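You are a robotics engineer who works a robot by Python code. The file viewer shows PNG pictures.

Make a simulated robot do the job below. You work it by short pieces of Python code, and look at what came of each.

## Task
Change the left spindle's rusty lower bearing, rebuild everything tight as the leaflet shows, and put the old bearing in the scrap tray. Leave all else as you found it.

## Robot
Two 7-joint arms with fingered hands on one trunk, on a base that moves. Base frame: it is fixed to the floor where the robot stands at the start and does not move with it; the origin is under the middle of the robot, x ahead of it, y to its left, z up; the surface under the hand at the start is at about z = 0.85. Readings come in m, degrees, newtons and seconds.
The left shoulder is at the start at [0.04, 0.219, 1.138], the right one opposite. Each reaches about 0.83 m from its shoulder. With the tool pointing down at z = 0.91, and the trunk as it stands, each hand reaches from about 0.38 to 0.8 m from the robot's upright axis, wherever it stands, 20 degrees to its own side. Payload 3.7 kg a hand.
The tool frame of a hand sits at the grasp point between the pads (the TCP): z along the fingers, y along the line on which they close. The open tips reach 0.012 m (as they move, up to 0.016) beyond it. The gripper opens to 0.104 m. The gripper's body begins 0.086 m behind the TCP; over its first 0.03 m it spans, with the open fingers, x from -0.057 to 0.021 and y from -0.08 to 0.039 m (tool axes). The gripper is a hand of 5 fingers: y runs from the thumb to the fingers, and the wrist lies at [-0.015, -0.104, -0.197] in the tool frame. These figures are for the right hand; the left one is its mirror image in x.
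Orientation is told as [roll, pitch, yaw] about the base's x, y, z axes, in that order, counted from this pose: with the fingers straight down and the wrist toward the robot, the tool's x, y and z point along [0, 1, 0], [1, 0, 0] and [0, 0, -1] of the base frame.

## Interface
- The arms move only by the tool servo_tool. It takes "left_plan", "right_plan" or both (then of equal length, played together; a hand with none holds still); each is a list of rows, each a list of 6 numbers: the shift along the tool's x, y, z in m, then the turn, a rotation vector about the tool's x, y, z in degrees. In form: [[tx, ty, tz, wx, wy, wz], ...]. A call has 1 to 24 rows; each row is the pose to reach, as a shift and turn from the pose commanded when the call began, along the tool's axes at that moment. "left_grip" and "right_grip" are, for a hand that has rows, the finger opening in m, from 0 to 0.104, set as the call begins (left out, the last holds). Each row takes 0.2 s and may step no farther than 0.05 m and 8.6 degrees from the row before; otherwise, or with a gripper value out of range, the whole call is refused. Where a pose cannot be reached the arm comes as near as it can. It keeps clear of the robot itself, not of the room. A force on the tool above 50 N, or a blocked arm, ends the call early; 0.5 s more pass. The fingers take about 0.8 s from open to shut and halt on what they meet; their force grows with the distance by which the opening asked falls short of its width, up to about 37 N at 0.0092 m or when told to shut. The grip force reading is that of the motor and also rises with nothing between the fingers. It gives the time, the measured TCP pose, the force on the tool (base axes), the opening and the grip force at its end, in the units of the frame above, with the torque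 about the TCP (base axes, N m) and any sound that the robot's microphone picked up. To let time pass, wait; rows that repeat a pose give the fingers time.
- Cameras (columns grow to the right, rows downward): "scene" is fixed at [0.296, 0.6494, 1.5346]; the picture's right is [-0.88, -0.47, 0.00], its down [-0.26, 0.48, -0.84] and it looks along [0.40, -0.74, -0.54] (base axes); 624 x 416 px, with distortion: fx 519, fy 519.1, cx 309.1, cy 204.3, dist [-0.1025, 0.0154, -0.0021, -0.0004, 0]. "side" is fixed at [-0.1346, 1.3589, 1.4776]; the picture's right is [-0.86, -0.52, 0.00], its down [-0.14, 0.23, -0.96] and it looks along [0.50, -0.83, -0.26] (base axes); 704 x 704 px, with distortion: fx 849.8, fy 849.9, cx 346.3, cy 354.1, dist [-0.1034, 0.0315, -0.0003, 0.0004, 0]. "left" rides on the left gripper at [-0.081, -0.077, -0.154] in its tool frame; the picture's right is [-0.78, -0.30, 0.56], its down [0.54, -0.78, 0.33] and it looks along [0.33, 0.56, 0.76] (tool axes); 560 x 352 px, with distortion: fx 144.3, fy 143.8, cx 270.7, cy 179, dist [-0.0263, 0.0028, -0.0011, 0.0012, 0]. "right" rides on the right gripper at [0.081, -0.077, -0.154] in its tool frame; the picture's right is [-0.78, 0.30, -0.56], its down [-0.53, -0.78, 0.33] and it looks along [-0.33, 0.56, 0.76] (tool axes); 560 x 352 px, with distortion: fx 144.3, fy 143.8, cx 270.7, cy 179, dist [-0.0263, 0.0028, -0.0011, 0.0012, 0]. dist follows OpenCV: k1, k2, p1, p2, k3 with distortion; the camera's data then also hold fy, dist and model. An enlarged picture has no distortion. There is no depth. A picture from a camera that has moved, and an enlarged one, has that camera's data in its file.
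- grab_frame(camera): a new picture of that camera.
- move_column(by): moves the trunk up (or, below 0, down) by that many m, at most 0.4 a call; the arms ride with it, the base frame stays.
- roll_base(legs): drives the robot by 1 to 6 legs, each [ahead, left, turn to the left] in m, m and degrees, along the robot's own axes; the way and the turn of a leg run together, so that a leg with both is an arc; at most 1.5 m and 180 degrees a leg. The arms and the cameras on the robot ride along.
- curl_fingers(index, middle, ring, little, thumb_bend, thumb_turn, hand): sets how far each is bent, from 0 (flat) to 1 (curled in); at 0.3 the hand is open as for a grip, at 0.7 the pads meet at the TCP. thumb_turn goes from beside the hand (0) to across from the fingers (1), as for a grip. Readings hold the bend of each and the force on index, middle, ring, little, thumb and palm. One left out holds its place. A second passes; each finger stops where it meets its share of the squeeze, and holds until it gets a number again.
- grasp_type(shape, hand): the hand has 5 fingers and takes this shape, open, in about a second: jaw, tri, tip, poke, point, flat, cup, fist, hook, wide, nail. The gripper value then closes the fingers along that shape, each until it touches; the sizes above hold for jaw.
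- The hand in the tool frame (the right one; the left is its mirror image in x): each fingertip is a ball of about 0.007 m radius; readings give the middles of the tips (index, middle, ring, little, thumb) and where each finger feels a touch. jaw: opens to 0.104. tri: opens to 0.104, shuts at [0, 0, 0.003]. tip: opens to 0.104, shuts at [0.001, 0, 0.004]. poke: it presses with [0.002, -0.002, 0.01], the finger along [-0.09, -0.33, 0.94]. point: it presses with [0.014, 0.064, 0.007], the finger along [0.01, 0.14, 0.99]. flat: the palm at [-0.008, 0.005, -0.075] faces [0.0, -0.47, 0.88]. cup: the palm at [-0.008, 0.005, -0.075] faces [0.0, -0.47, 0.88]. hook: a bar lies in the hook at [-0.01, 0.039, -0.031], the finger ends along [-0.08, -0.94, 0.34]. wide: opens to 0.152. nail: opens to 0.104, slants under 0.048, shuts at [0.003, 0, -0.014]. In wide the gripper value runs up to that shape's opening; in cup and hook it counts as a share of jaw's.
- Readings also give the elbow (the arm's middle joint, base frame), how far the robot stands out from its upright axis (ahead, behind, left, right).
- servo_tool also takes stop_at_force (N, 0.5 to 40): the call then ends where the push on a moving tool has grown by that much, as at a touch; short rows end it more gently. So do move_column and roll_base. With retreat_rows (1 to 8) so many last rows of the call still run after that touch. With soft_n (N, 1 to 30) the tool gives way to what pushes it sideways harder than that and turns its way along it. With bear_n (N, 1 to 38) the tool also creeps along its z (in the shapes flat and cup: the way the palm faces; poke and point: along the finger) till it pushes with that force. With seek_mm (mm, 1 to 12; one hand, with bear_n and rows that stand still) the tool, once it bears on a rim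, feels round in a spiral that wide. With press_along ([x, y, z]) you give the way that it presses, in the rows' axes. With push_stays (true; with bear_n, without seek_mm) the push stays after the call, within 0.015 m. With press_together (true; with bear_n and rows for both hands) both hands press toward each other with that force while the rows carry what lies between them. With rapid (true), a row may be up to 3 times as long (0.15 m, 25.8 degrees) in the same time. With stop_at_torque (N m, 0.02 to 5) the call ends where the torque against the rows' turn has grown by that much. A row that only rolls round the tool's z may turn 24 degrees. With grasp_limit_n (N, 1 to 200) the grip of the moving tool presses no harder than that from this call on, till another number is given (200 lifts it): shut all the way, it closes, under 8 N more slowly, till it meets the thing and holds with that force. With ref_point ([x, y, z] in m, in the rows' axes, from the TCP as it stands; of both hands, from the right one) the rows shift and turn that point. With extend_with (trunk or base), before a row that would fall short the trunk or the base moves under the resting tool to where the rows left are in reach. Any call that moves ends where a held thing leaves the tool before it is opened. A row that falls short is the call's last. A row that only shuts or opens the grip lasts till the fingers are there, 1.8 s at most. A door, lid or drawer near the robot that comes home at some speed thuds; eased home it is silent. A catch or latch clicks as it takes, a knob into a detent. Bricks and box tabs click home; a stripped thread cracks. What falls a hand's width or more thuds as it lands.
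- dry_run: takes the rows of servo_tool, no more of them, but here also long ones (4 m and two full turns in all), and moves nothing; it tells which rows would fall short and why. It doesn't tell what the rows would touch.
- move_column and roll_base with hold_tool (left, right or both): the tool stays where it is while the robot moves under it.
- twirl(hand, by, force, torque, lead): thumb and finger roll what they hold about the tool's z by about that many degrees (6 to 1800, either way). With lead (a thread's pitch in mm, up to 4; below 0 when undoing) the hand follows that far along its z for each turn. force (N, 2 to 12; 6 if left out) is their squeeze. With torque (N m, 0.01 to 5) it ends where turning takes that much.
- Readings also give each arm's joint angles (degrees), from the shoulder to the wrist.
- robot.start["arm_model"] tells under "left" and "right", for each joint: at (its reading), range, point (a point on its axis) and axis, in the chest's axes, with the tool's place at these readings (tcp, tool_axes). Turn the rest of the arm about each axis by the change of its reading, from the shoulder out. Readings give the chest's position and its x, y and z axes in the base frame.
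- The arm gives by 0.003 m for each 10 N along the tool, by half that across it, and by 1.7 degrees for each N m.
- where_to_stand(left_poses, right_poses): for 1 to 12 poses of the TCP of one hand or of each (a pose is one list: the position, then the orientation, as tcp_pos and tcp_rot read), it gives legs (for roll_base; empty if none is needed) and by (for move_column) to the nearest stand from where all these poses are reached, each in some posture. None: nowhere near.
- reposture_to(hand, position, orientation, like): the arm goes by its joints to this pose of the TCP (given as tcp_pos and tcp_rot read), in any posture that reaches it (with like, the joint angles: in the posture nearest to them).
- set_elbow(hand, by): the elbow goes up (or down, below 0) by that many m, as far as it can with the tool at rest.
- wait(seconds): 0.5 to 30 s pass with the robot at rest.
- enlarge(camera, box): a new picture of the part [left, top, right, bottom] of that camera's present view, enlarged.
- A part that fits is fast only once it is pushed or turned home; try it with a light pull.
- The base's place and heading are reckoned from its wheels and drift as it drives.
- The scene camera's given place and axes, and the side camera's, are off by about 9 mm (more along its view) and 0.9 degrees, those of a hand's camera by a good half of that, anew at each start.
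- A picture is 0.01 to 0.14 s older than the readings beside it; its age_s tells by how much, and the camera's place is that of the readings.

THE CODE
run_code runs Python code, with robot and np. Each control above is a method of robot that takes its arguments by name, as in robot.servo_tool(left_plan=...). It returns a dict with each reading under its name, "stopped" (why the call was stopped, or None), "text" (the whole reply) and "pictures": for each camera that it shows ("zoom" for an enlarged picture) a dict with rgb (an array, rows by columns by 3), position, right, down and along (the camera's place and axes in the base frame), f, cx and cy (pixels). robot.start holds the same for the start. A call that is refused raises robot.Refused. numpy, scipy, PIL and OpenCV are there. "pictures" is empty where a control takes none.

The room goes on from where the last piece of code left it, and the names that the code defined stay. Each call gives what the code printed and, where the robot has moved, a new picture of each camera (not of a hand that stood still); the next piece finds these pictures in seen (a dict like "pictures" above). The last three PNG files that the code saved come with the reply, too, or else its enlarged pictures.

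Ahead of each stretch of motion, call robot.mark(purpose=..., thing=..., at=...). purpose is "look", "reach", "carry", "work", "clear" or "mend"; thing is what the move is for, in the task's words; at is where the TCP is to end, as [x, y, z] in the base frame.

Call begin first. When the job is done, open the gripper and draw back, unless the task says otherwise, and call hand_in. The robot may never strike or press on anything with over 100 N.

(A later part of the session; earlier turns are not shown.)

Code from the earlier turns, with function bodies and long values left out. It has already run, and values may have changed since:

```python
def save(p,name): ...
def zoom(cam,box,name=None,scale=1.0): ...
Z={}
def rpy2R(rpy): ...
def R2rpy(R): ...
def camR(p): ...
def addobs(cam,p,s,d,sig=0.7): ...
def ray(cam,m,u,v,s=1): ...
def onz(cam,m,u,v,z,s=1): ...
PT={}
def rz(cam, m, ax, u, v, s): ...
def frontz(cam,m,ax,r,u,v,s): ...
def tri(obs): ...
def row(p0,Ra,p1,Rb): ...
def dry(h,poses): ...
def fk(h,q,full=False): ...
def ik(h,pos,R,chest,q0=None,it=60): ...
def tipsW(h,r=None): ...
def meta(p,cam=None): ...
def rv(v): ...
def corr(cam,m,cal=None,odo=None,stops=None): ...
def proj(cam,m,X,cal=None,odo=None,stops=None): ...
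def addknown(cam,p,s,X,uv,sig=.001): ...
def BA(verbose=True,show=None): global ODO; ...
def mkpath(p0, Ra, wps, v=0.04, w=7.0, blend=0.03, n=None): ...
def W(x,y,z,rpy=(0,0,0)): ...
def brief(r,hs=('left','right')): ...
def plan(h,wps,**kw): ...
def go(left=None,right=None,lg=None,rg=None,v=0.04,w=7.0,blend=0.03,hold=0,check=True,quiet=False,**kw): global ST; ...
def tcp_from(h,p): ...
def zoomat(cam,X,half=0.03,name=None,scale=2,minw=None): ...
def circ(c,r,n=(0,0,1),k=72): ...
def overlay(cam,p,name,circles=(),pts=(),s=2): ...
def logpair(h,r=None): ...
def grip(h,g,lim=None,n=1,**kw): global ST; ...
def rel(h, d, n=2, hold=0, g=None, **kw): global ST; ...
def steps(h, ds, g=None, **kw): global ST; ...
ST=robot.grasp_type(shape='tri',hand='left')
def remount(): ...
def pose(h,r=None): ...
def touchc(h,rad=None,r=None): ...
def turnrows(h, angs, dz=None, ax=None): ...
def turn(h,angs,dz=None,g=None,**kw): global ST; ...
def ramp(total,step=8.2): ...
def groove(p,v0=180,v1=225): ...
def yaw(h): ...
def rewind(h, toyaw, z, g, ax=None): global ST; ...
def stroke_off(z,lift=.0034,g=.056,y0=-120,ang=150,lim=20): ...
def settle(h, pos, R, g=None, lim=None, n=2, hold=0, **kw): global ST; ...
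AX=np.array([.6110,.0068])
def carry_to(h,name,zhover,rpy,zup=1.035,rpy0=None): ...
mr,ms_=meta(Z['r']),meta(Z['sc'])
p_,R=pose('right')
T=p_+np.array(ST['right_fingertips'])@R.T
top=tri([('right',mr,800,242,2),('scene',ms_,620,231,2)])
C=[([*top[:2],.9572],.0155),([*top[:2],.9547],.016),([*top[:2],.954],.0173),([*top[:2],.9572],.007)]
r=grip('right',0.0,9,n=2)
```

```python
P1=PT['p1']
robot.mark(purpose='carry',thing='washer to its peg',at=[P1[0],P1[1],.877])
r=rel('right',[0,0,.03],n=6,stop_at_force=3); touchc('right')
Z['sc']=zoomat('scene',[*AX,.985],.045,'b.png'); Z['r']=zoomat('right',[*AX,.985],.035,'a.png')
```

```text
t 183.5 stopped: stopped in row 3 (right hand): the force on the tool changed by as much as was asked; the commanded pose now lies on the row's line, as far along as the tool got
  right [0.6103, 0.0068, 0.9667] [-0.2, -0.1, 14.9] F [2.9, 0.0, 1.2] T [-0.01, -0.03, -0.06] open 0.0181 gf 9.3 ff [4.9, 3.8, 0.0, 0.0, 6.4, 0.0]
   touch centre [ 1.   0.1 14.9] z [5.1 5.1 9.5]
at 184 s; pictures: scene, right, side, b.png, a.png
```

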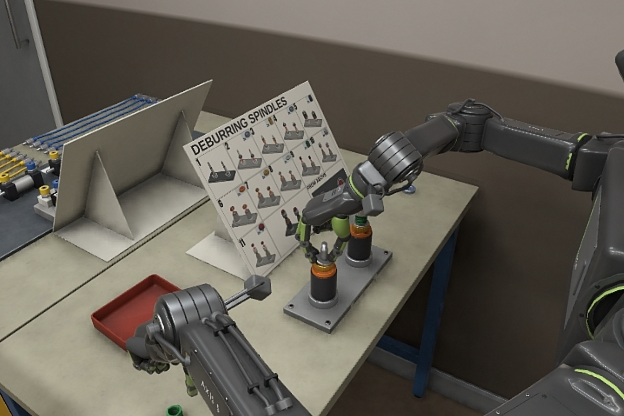

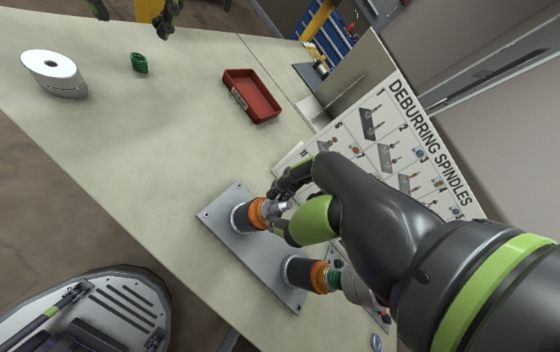

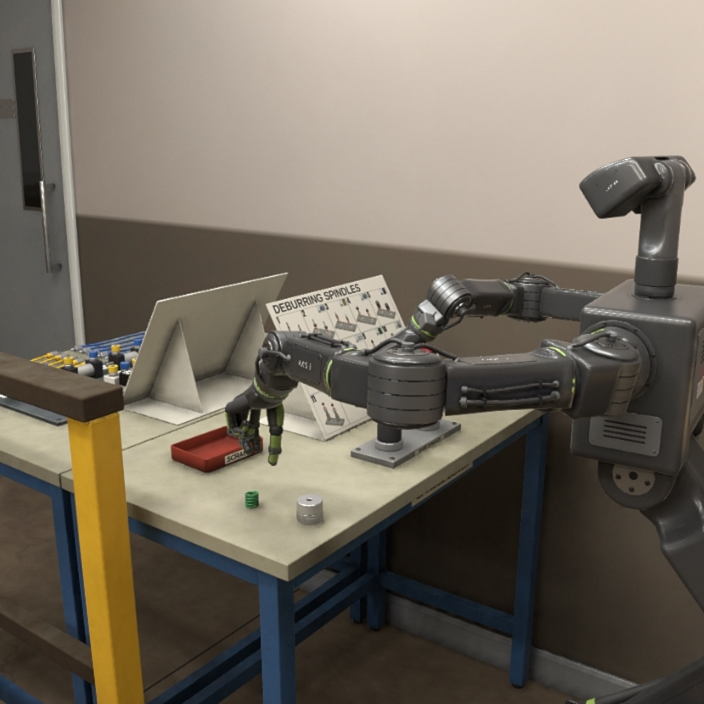

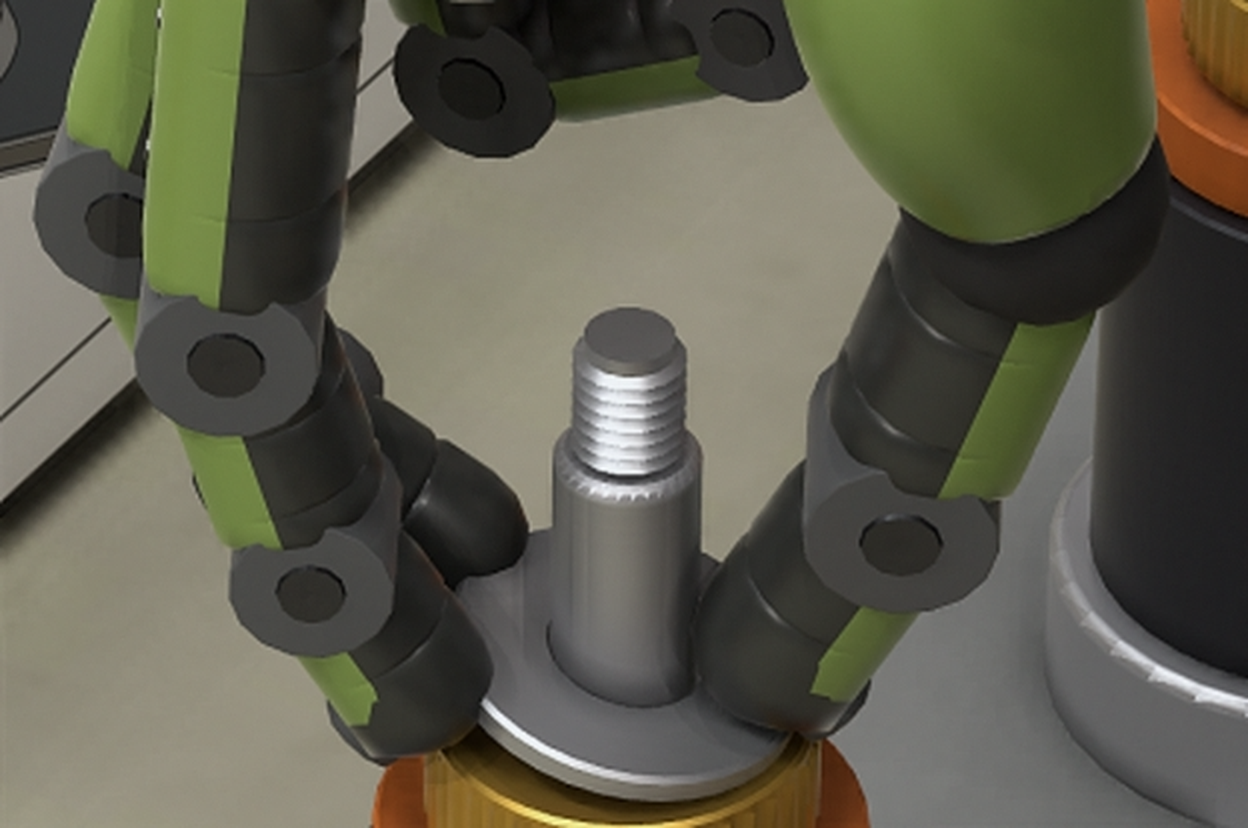

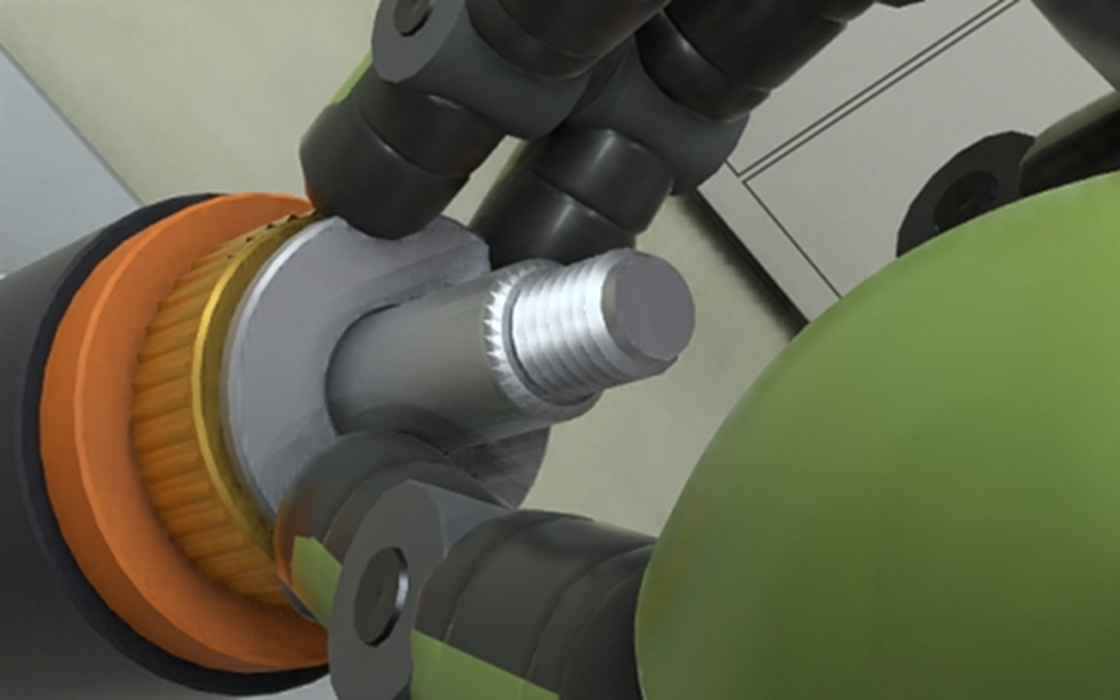

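```python
robot.mark(purpose='mend',thing='washer',at=[AX[0],AX[1],.960])
r=grip('right',.038)
r=go(right=[W(AX[0],AX[1],.9598,(0,-2.3,15))],v=.005,hold=1); print(pose('right')[0],r['right_fingertips'])
Z['sc']=zoomat('scene',[*AX,.965],.045,'b.png'); Z['r']=zoomat('right',[*AX,.96],.04,'a.png')
```

```text
t 184.8 stopped: None
  right [0.6097, 0.0065, 0.9648] [-0.3, 0.0, 14.9] F [0.76, 0.47, 0.8] T [-0.03, 0.02, 0.02] open 0.0395 gf 0.1 ff [0.0, 0.1, 0.0, 0.0, 0.0, 0.0]
   tips [0.0087, 0.0257, 0.0038] [-0.0086, 0.0266, 0.0047] [-0.0002, -0.0272, 0.0031]
t 185.8 stopped: None
  right [0.61, 0.007, 0.9616] [0.1, -2.0, 15.0] F [0.5, -0.3, -0.5] T [0.01, 0.0, -0.02] open 0.0395 gf 0.1 ff [0.0, 0.0, 0.0, 0.1, 0.0, 0.0]
[0.6105 0.0066 0.9612] [[0.0087, 0.0257, 0.0038], [-0.0086, 0.0266, 0.0047], [-0.0248, -0.0071, -0.0564], [-0.036, -0.0075, -0.0619], [-0.0002, -0.0272, 0.0031]]
at 186 s; pictures: scene, right, side, b.png, a.png
```

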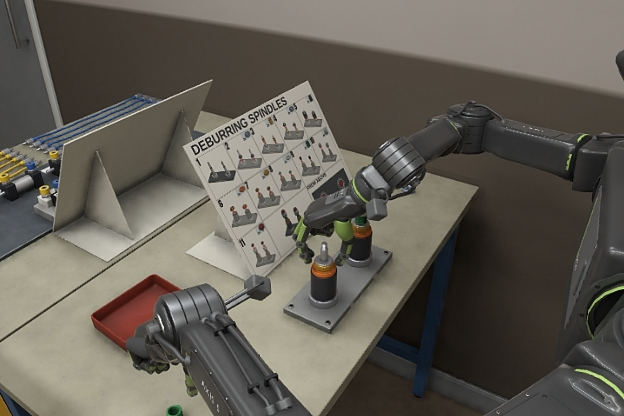

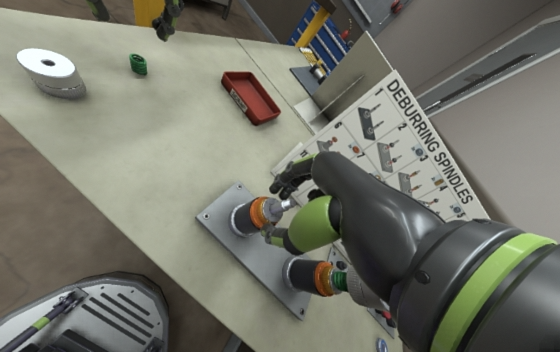

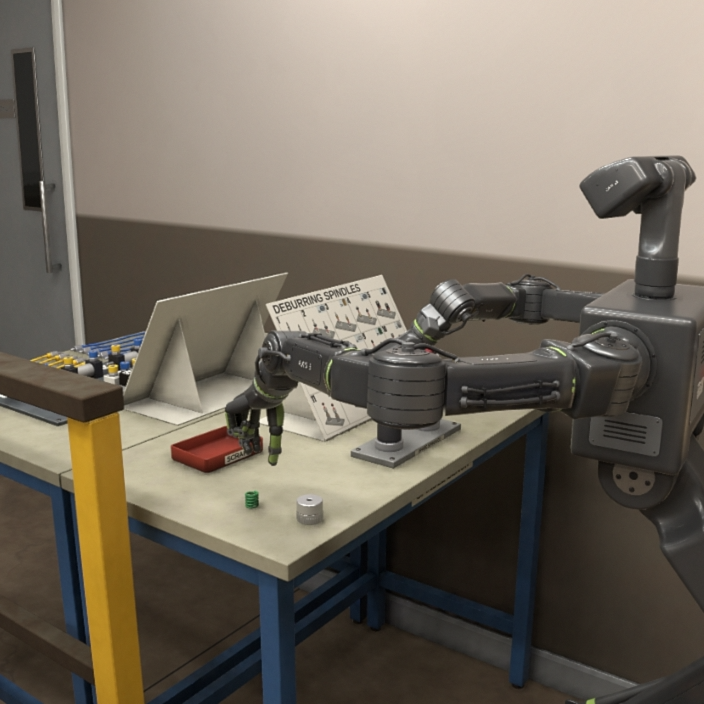

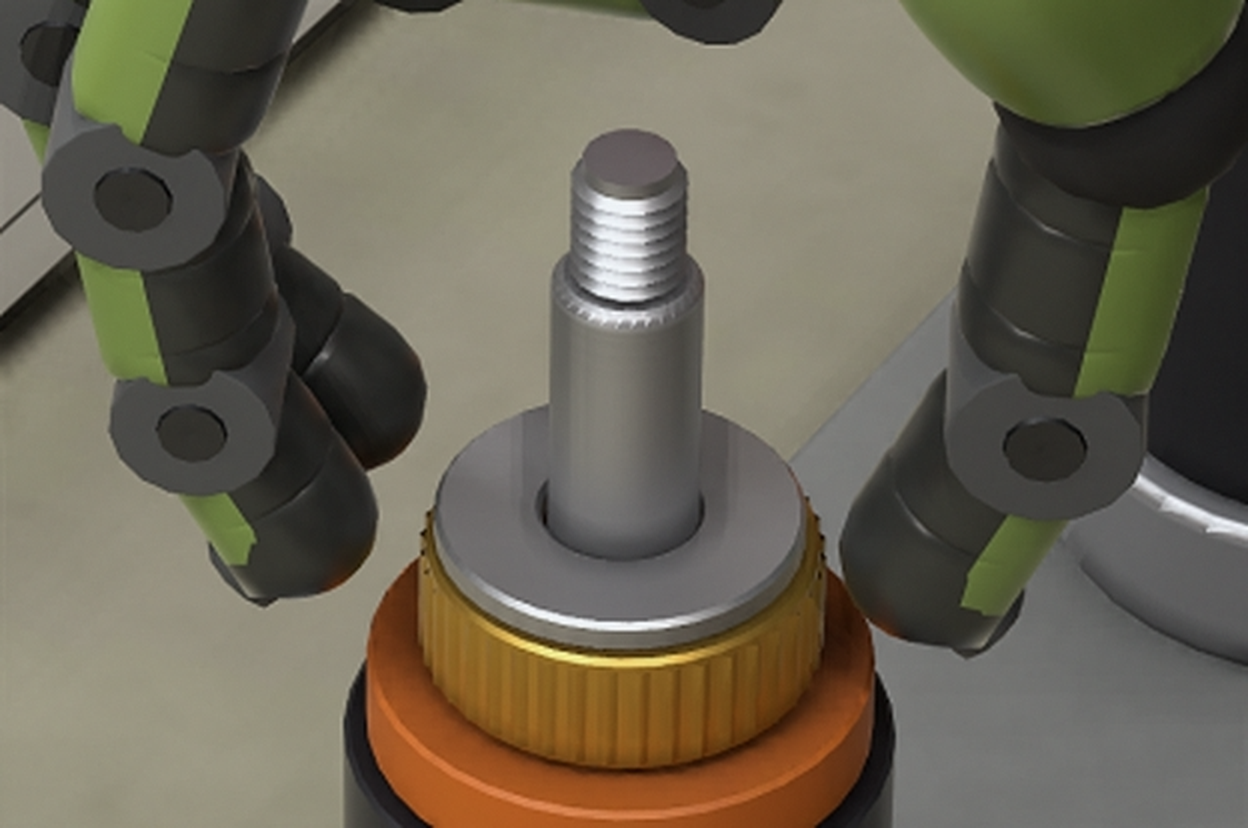

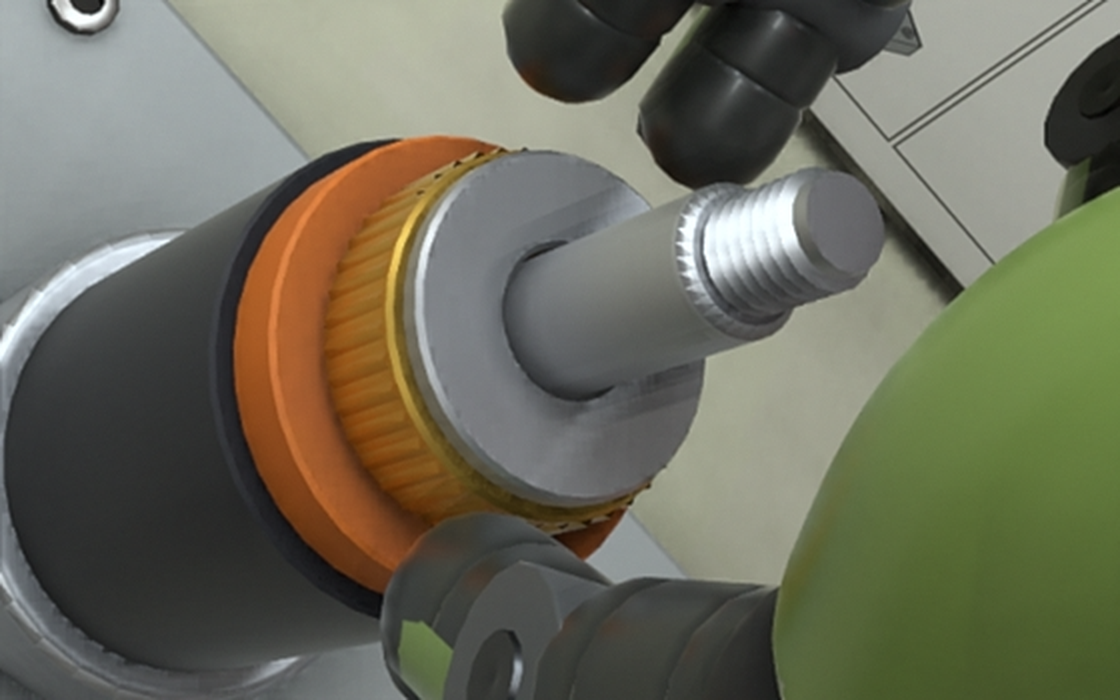

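```python
mr,ms_=meta(Z['r']),meta(Z['sc'])
def t2(a,b): return tri([('right',mr,*a,2),('scene',ms_,*b,2)])
wc=t2((562,324),(621,513)); print('washer',wc)
for n,a,b in[('index',(573,31),(301,522)),('middle',(713,114),(352,397)),('thumb',(478,610),(927,555))]:
    X=t2(a,b); print(n,np.round((X-wc)*1000,1),round(np.linalg.norm((X-wc)[:2])*1000,1))
print('top',t2((843,225),(630,156)))
```

```text
washer [0.6118 0.0063 0.9566]
index [23.  15.7  1.8] 27.9
middle [26.7 -0.3  3.2] 26.7
thumb [-25.8  -6.9   0.2] 26.7
top [0.6115 0.0064 0.9951]
at 186 s; pictures: none, as the robot has not moved
```

```python
p_,R=pose('right')
r=settle('right',p_+[.0005,0,-.0017],rpy2R([0,-1.2,15]),hold=1)
r=grip('right',0.0,4,n=2); touchc('right'); print(r.get('right_touch'))
if r['right_grasp_force']<3: 
    ST=robot.wait(seconds=1); brief(ST,['right']); touchc('right')
Z['sc']=zoomat('scene',[*AX,.965],.045,'a.png')
r=rel('right',[0,0,.006],n=4,stop_at_force=4); touchc('right')
Z['sc']=zoomat('scene',[*AX,.965],.045,'b.png')
```

```text
corr [ 0.5  0.  -1.7] [ 0.8 -0.1 -0. ]
t 186.5 stopped: None
  right [0.6097, 0.0059, 0.9589] [-0.1, -1.4, 15.0] F [-0.8, -0.9, 0.1] T [-0.01, -0.03, -0.04] open 0.0395 gf 0.0 ff [0.0, 0.0, 0.1, 0.0, 0.0, 0.1]
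t 187.8 stopped: None
  right [0.61, 0.0059, 0.9593] [-0.1, -1.4, 15.0] F [0.2, 0.05, 0.52] T [0.03, 0.02, 0.0] open 0.0282 gf 2.8 ff [1.1, 1.7, 0.0, 0.0, 3.0, 0.1]
   tips [0.0099, 0.0205, 0.0046] [-0.0091, 0.019, 0.0039] [0.0005, -0.0221, 0.0027]
   touch centre [ 0.8 -0.2 16.7] z [6.4 5.7 5.5]
[[0.0076, 0.0151, 0.0064], [-0.006, 0.0151, 0.0057], None, None, [-0.0003, -0.0169, 0.0055]]
t 188.8 stopped: None
  right [0.6099, 0.0059, 0.9593] [-0.1, -1.4, 15.0] F [0.25, 0.02, 0.46] T [-0.02, -0.02, 0.0] open 0.0282 gf 2.8 ff [1.2, 1.9, 0.1, 0.1, 2.8, 0.0]
   touch centre [ 0.  -0.7 16.8] z [5.5 5.9 5.1]
t 190.0 stopped: None
  right [0.6116, 0.0063, 0.9652] [-0.2, -1.5, 15.0] F [-0.3, -0.2, -1.5] T [0.0, -0.04, -0.02] open 0.0268 gf 2.8 ff [0.8, 1.4, 0.0, 0.0, 1.7, 0.0]
   touch centre [-0.2 -0.3 15.5] z [3.  4.4 3.3]
at 190 s; pictures: scene, right, side, a.png, b.png
```

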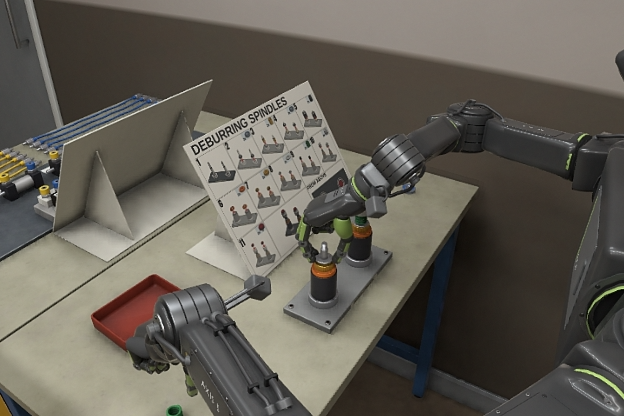

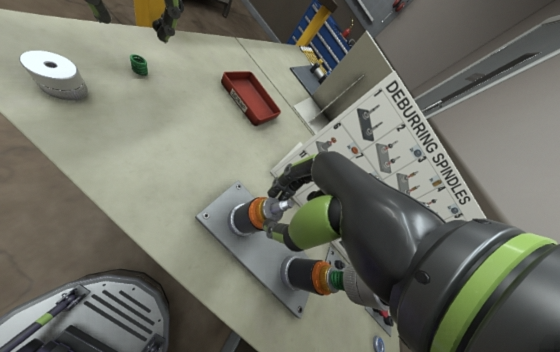

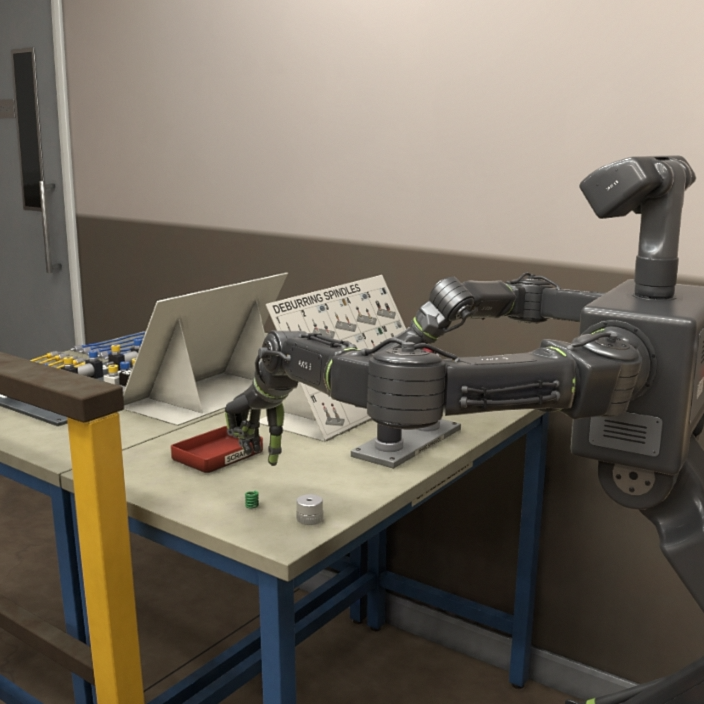

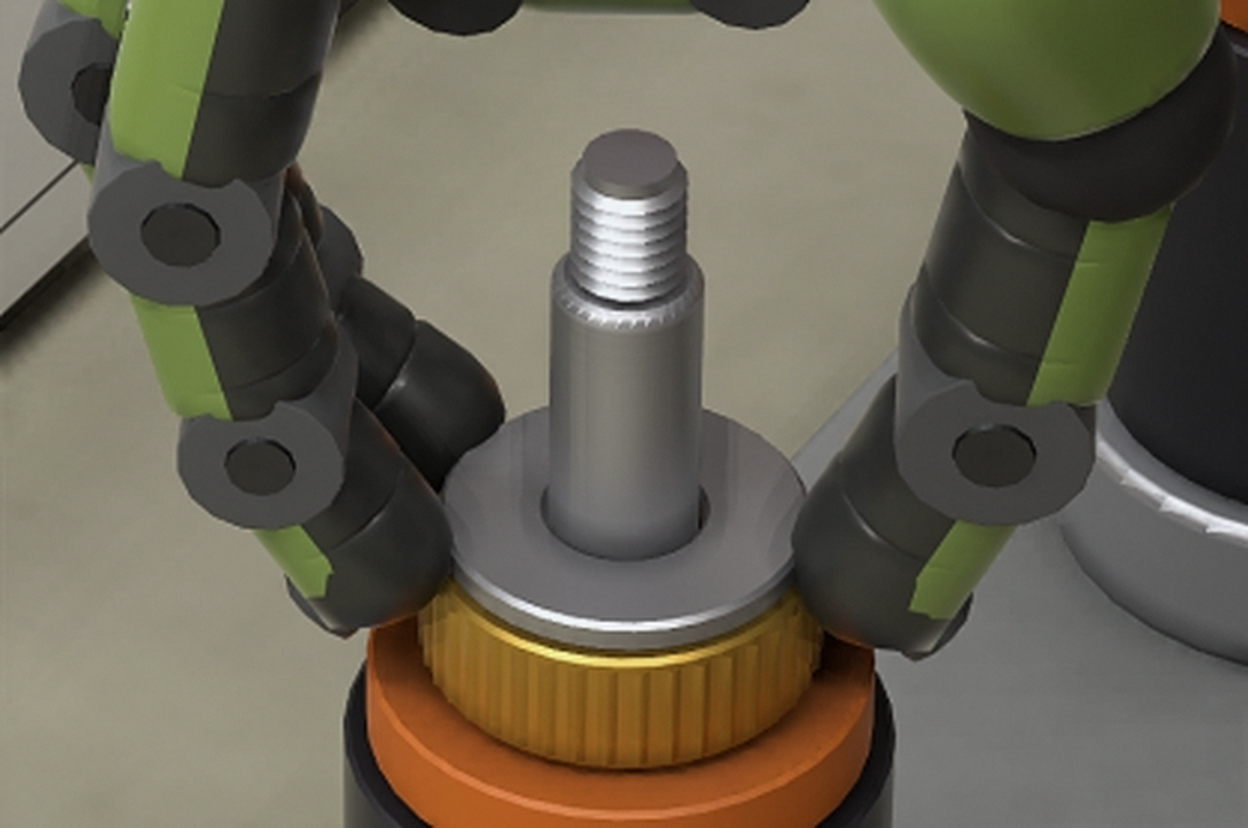

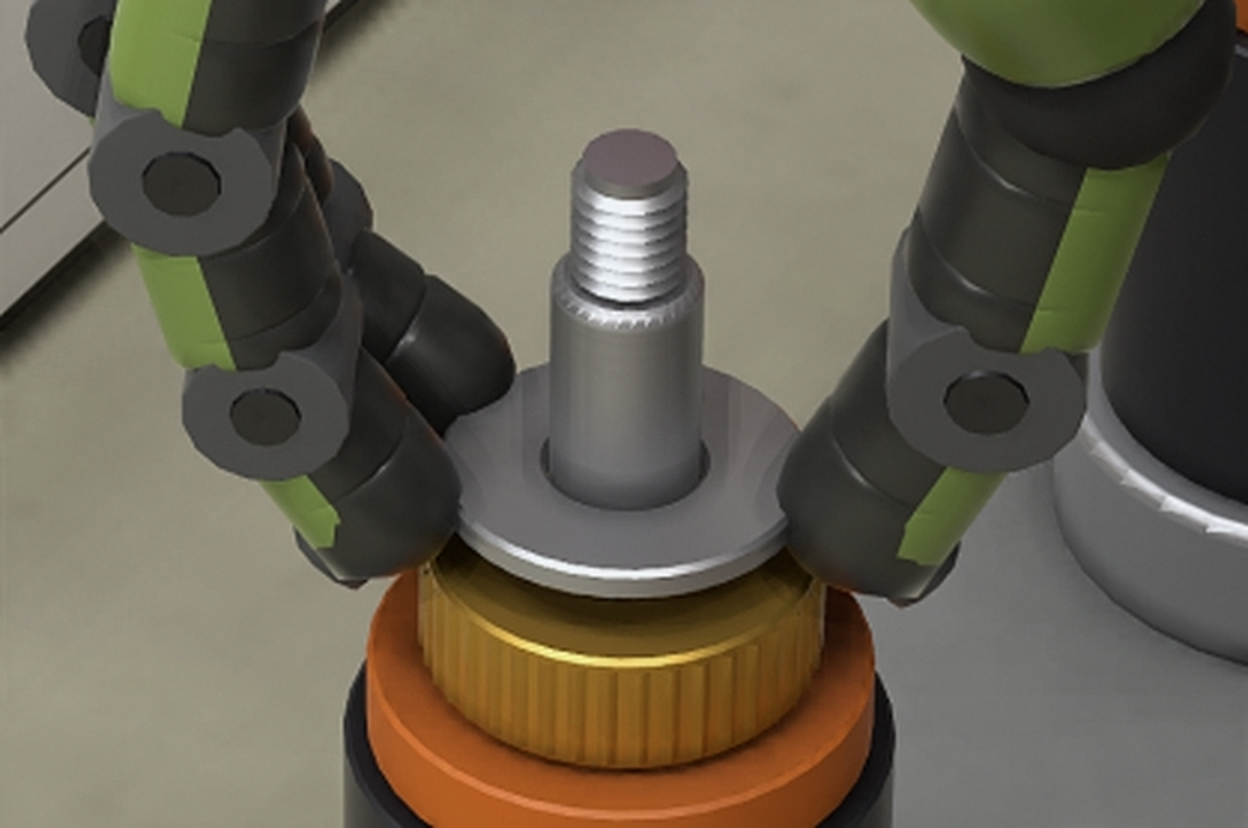

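```python
robot.mark(purpose='carry',thing='washer to its peg',at=[P1[0],P1[1],.877])
r=rel('right',[0,0,.028],n=6,stop_at_force=3); touchc('right')
Z['sc']=zoomat('scene',[*AX,.99],.045,'b.png')
```

```text
t 191.6 stopped: None
  right [0.6099, 0.0068, 0.9924] [0.0, -1.4, 15.0] F [0.0, -0.9, 0.5] T [0.04, 0.01, 0.02] open 0.0262 gf 3.1 ff [1.4, 1.3, 0.0, 0.0, 2.5, 0.0]
   touch centre [-0.5 -0.6 15.5] z [3.9 2.8 3.7]
at 192 s; pictures: scene, right, side, b.png
```

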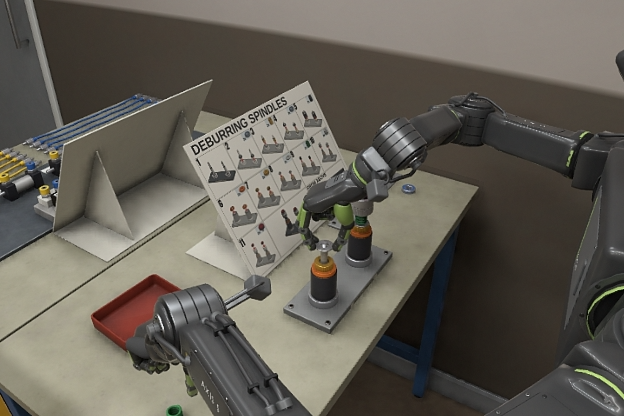

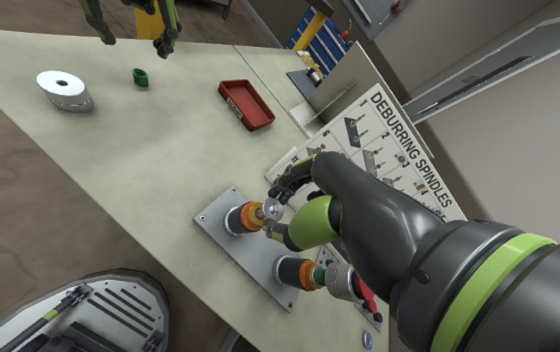

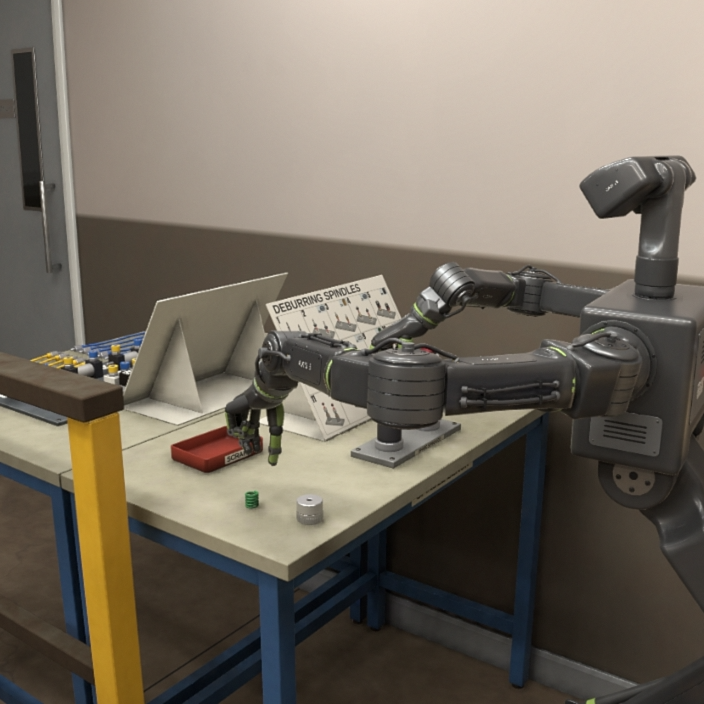

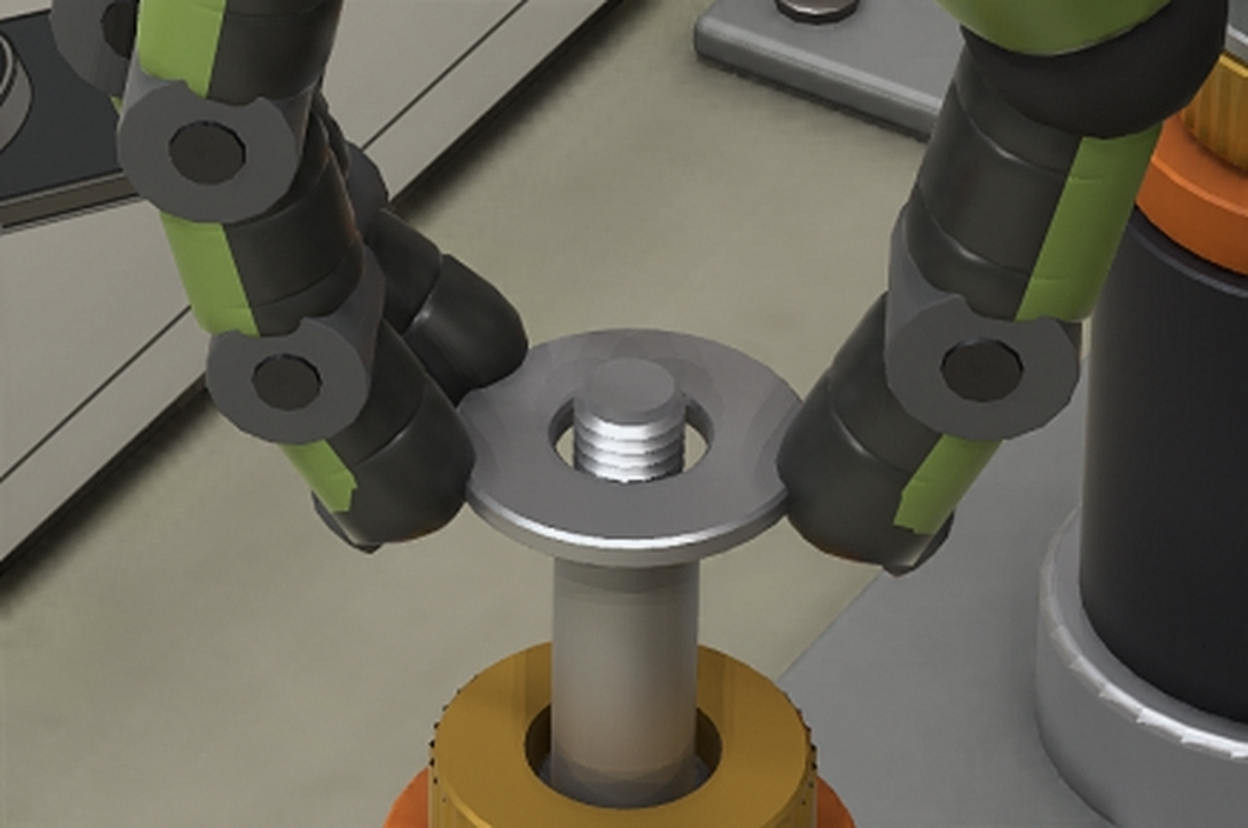

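```python
P2=PT['p2']; p0,R=pose('right'); rp=(0,-1.4,-35)
robot.mark(purpose='carry',thing='washer to its peg',at=[P2[0],P2[1],.875])
r=go(right=[(np.array([p0[0],p0[1],1.07]),R),W(.675,-.29,1.07,(0,-1.4,-25)),W(P2[0],P2[1],.98,rp),W(P2[0],P2[1],.892,rp)],v=.03,blend=.03); touchc('right')
Z['r']=zoomat('right',[P2,P2+[0,0,.015]],.04,'a.png'); Z['sc']=zoomat('scene',[P2,P2+[0,0,.015]],.045,'b.png'); Z['sd']=zoomat('side',[P2,P2+[0,0,.015]],.06,'c.png',1.2)
```

```text
t 196.0 stopped: None
  right [0.6871, -0.3169, 0.8913] [0.0, -1.1, -34.4] F [0.2, -0.6, -0.3] T [-0.01, 0.0, 0.04] open 0.0251 gf 3.2 ff [0.9, 1.7, 0.1, 0.0, 2.3, 0.0]
   touch centre [ 1.7  0.3 15.7] z [4.2 4.5 3. ]
at 196 s; pictures: scene, right, side, a.png, b.png, c.png
```

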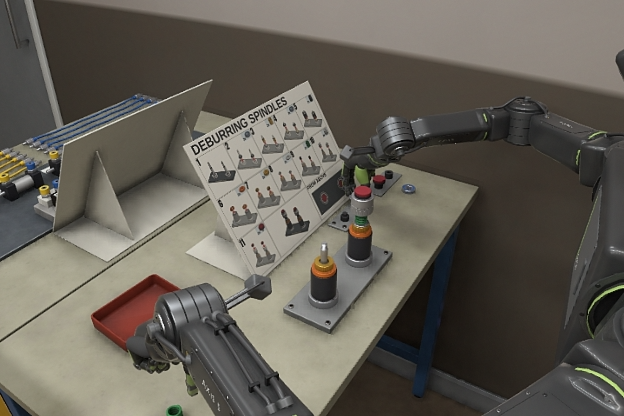

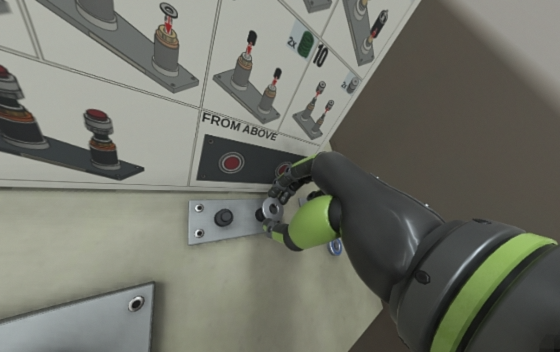

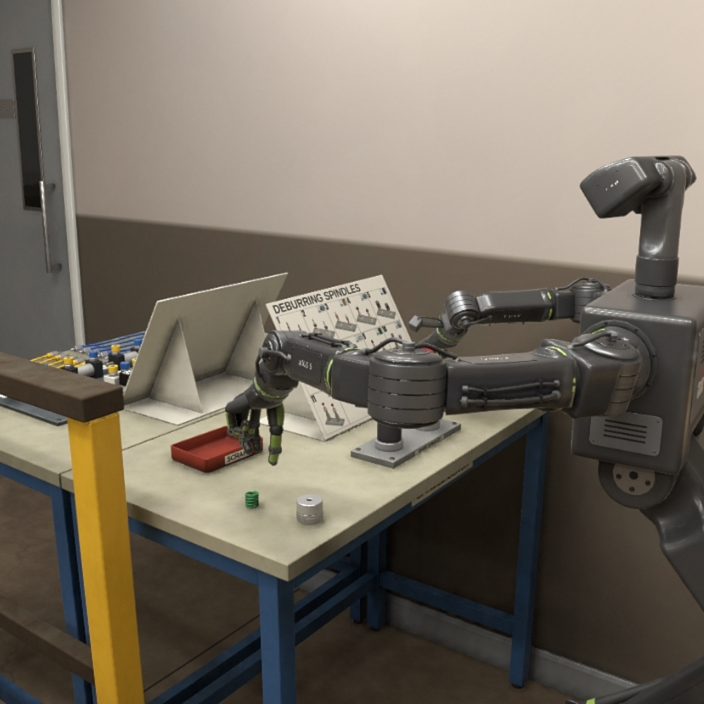

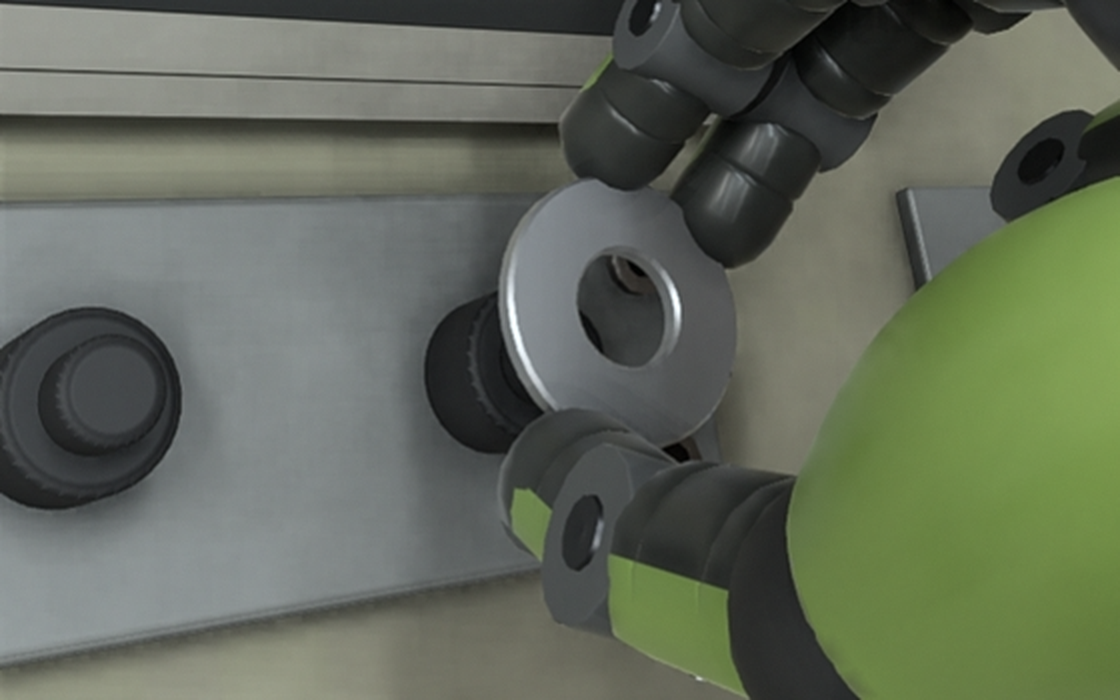

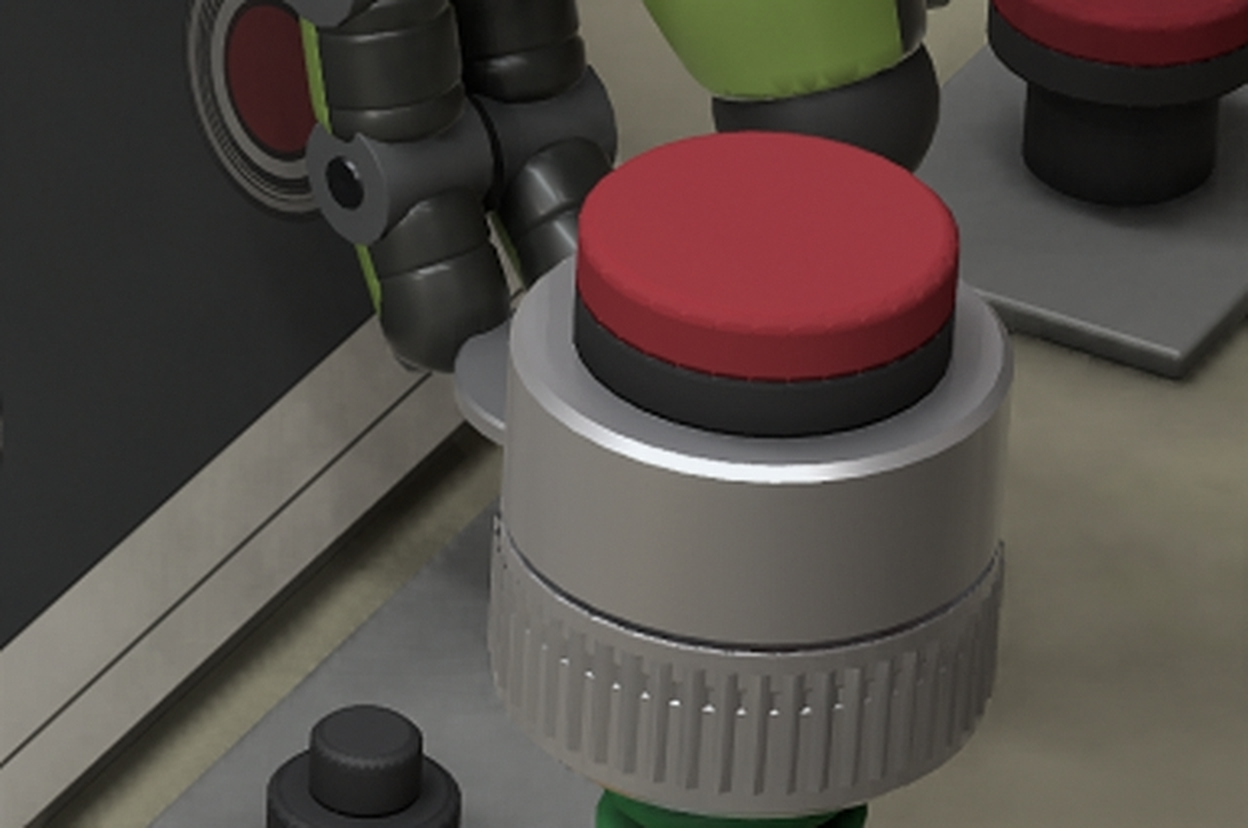

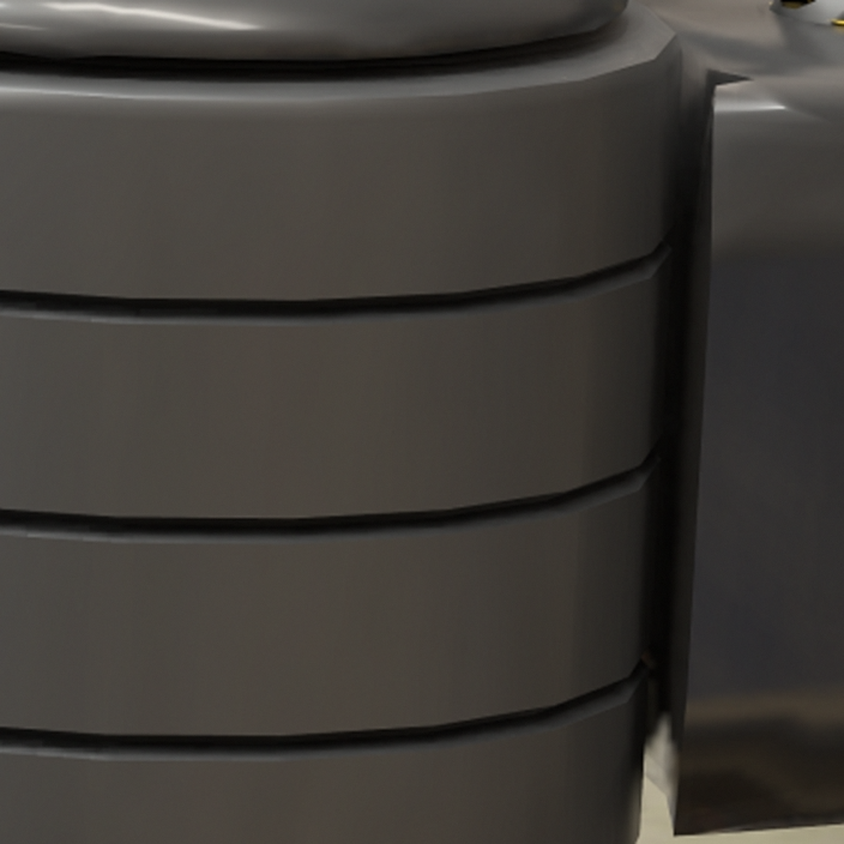

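```python
mr=meta(Z['r']); p_,R=pose('right'); print(p_)
pc,Rc=tcp_from('right',Z['r']); print(pc)
p1o=onz('right',mr,113,385,PT['p1'][2],2); print('p1 seen',p1o,PT['p1'])
p2o=p1o+PT['p2']-PT['p1']
wz=pc[2]-.0025; wc=onz('right',mr,629,306,wz,2); print('washer',wc,'peg',p2o,(p2o-wc)*1000)
C=[(wc,.0157),(wc,.007),(p2o,.0055),(p2o-[0,0,.007],.0095),(p2o-[0,0,.019],.0095),(p1o,.0055),(p1o-[0,0,.007],.0095)]
overlay('right',Z['r'],'a.png',C); overlay('scene',Z['sc'],'b.png',C)
```

```text
[ 0.688  -0.3181  0.8906]
[ 0.6884 -0.319   0.8902]
p1 seen [ 0.692  -0.2635  0.8748] [ 0.6914 -0.2619  0.8748]
washer [ 0.6901 -0.32    0.8877] peg [ 0.6874 -0.3194  0.8747] [ -2.712    0.6801 -13.0035]
at 196 s; pictures: a.png, b.png
```

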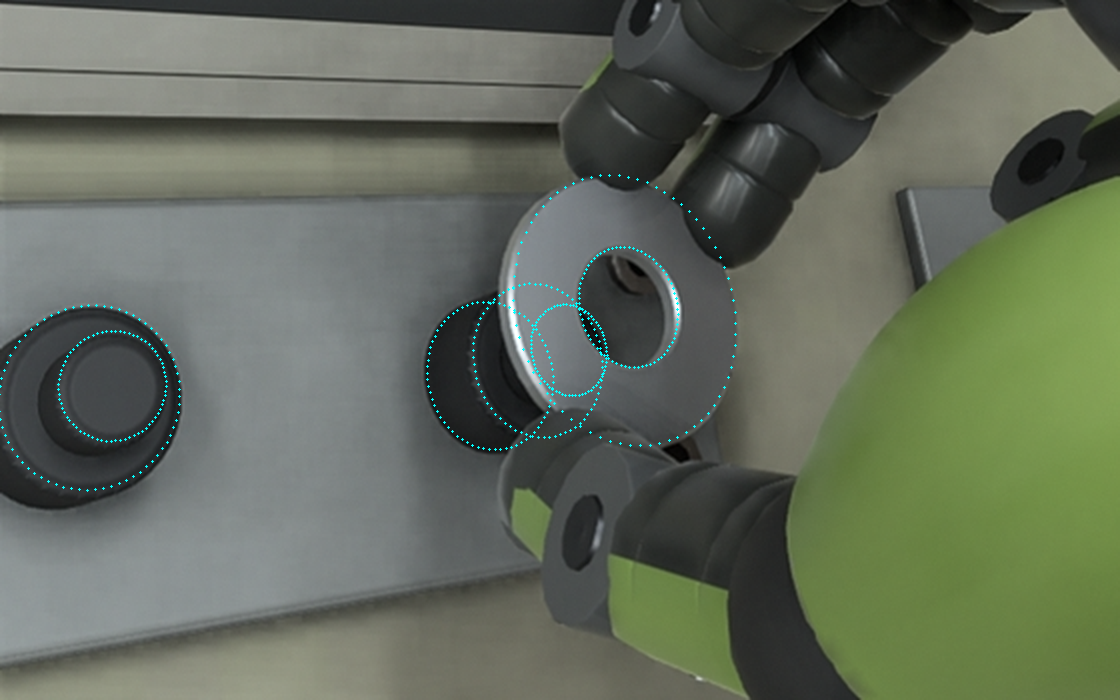

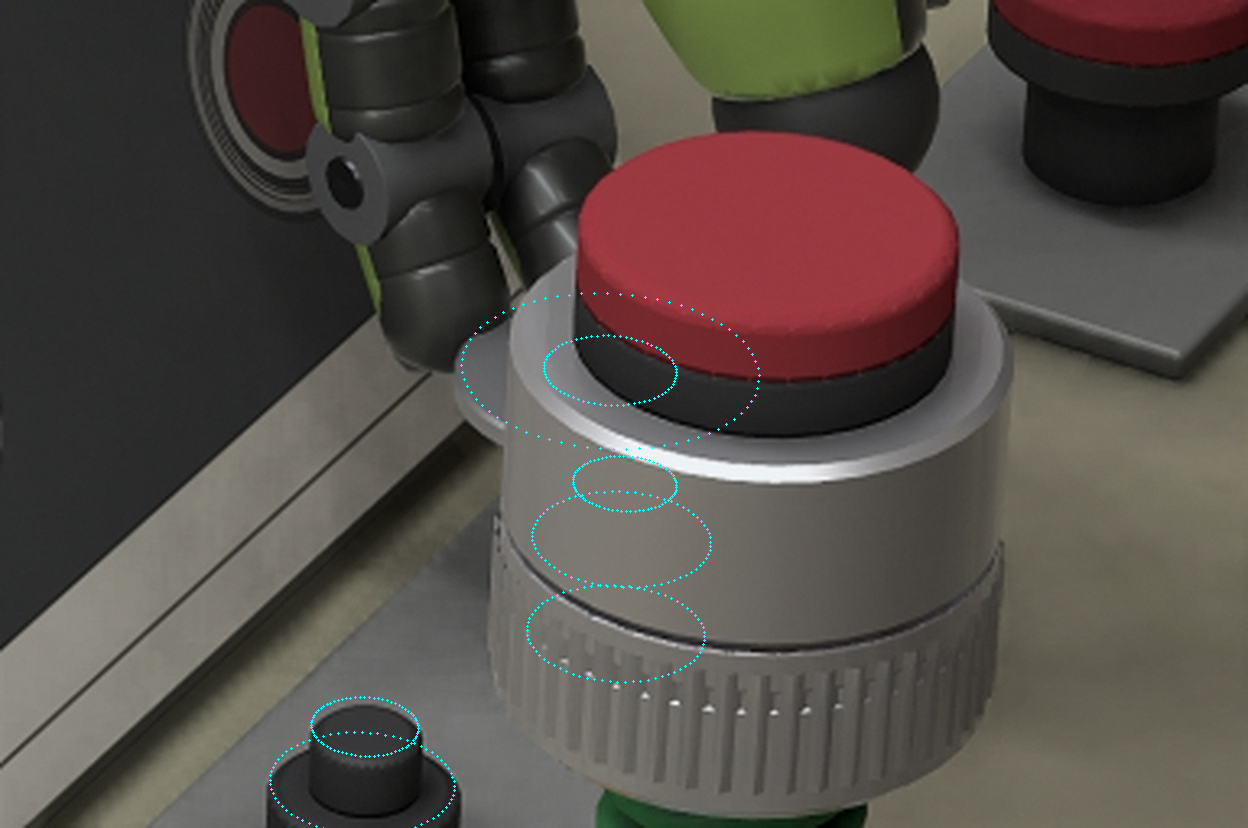

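```python
r=steps('right',[[-.0027,.0007,-.004],[-.0027,.0007,-.0085]],) 
Z['r']=zoomat('right',[P2+[0,0,.005]],.032,'a.png'); print(pose('right')[0])
```

```text
t 197.5 stopped: None
  right [0.6854, -0.3158, 0.8835] [0.0, -1.1, -34.4] F [0.1, -0.2, 0.2] T [-0.02, -0.02, 0.0] open 0.0267 gf 3.1 ff [1.1, 1.5, 0.1, 0.1, 2.2, 0.0]
[ 0.6854 -0.3158  0.883 ]
at 198 s; pictures: scene, right, side, a.png
```

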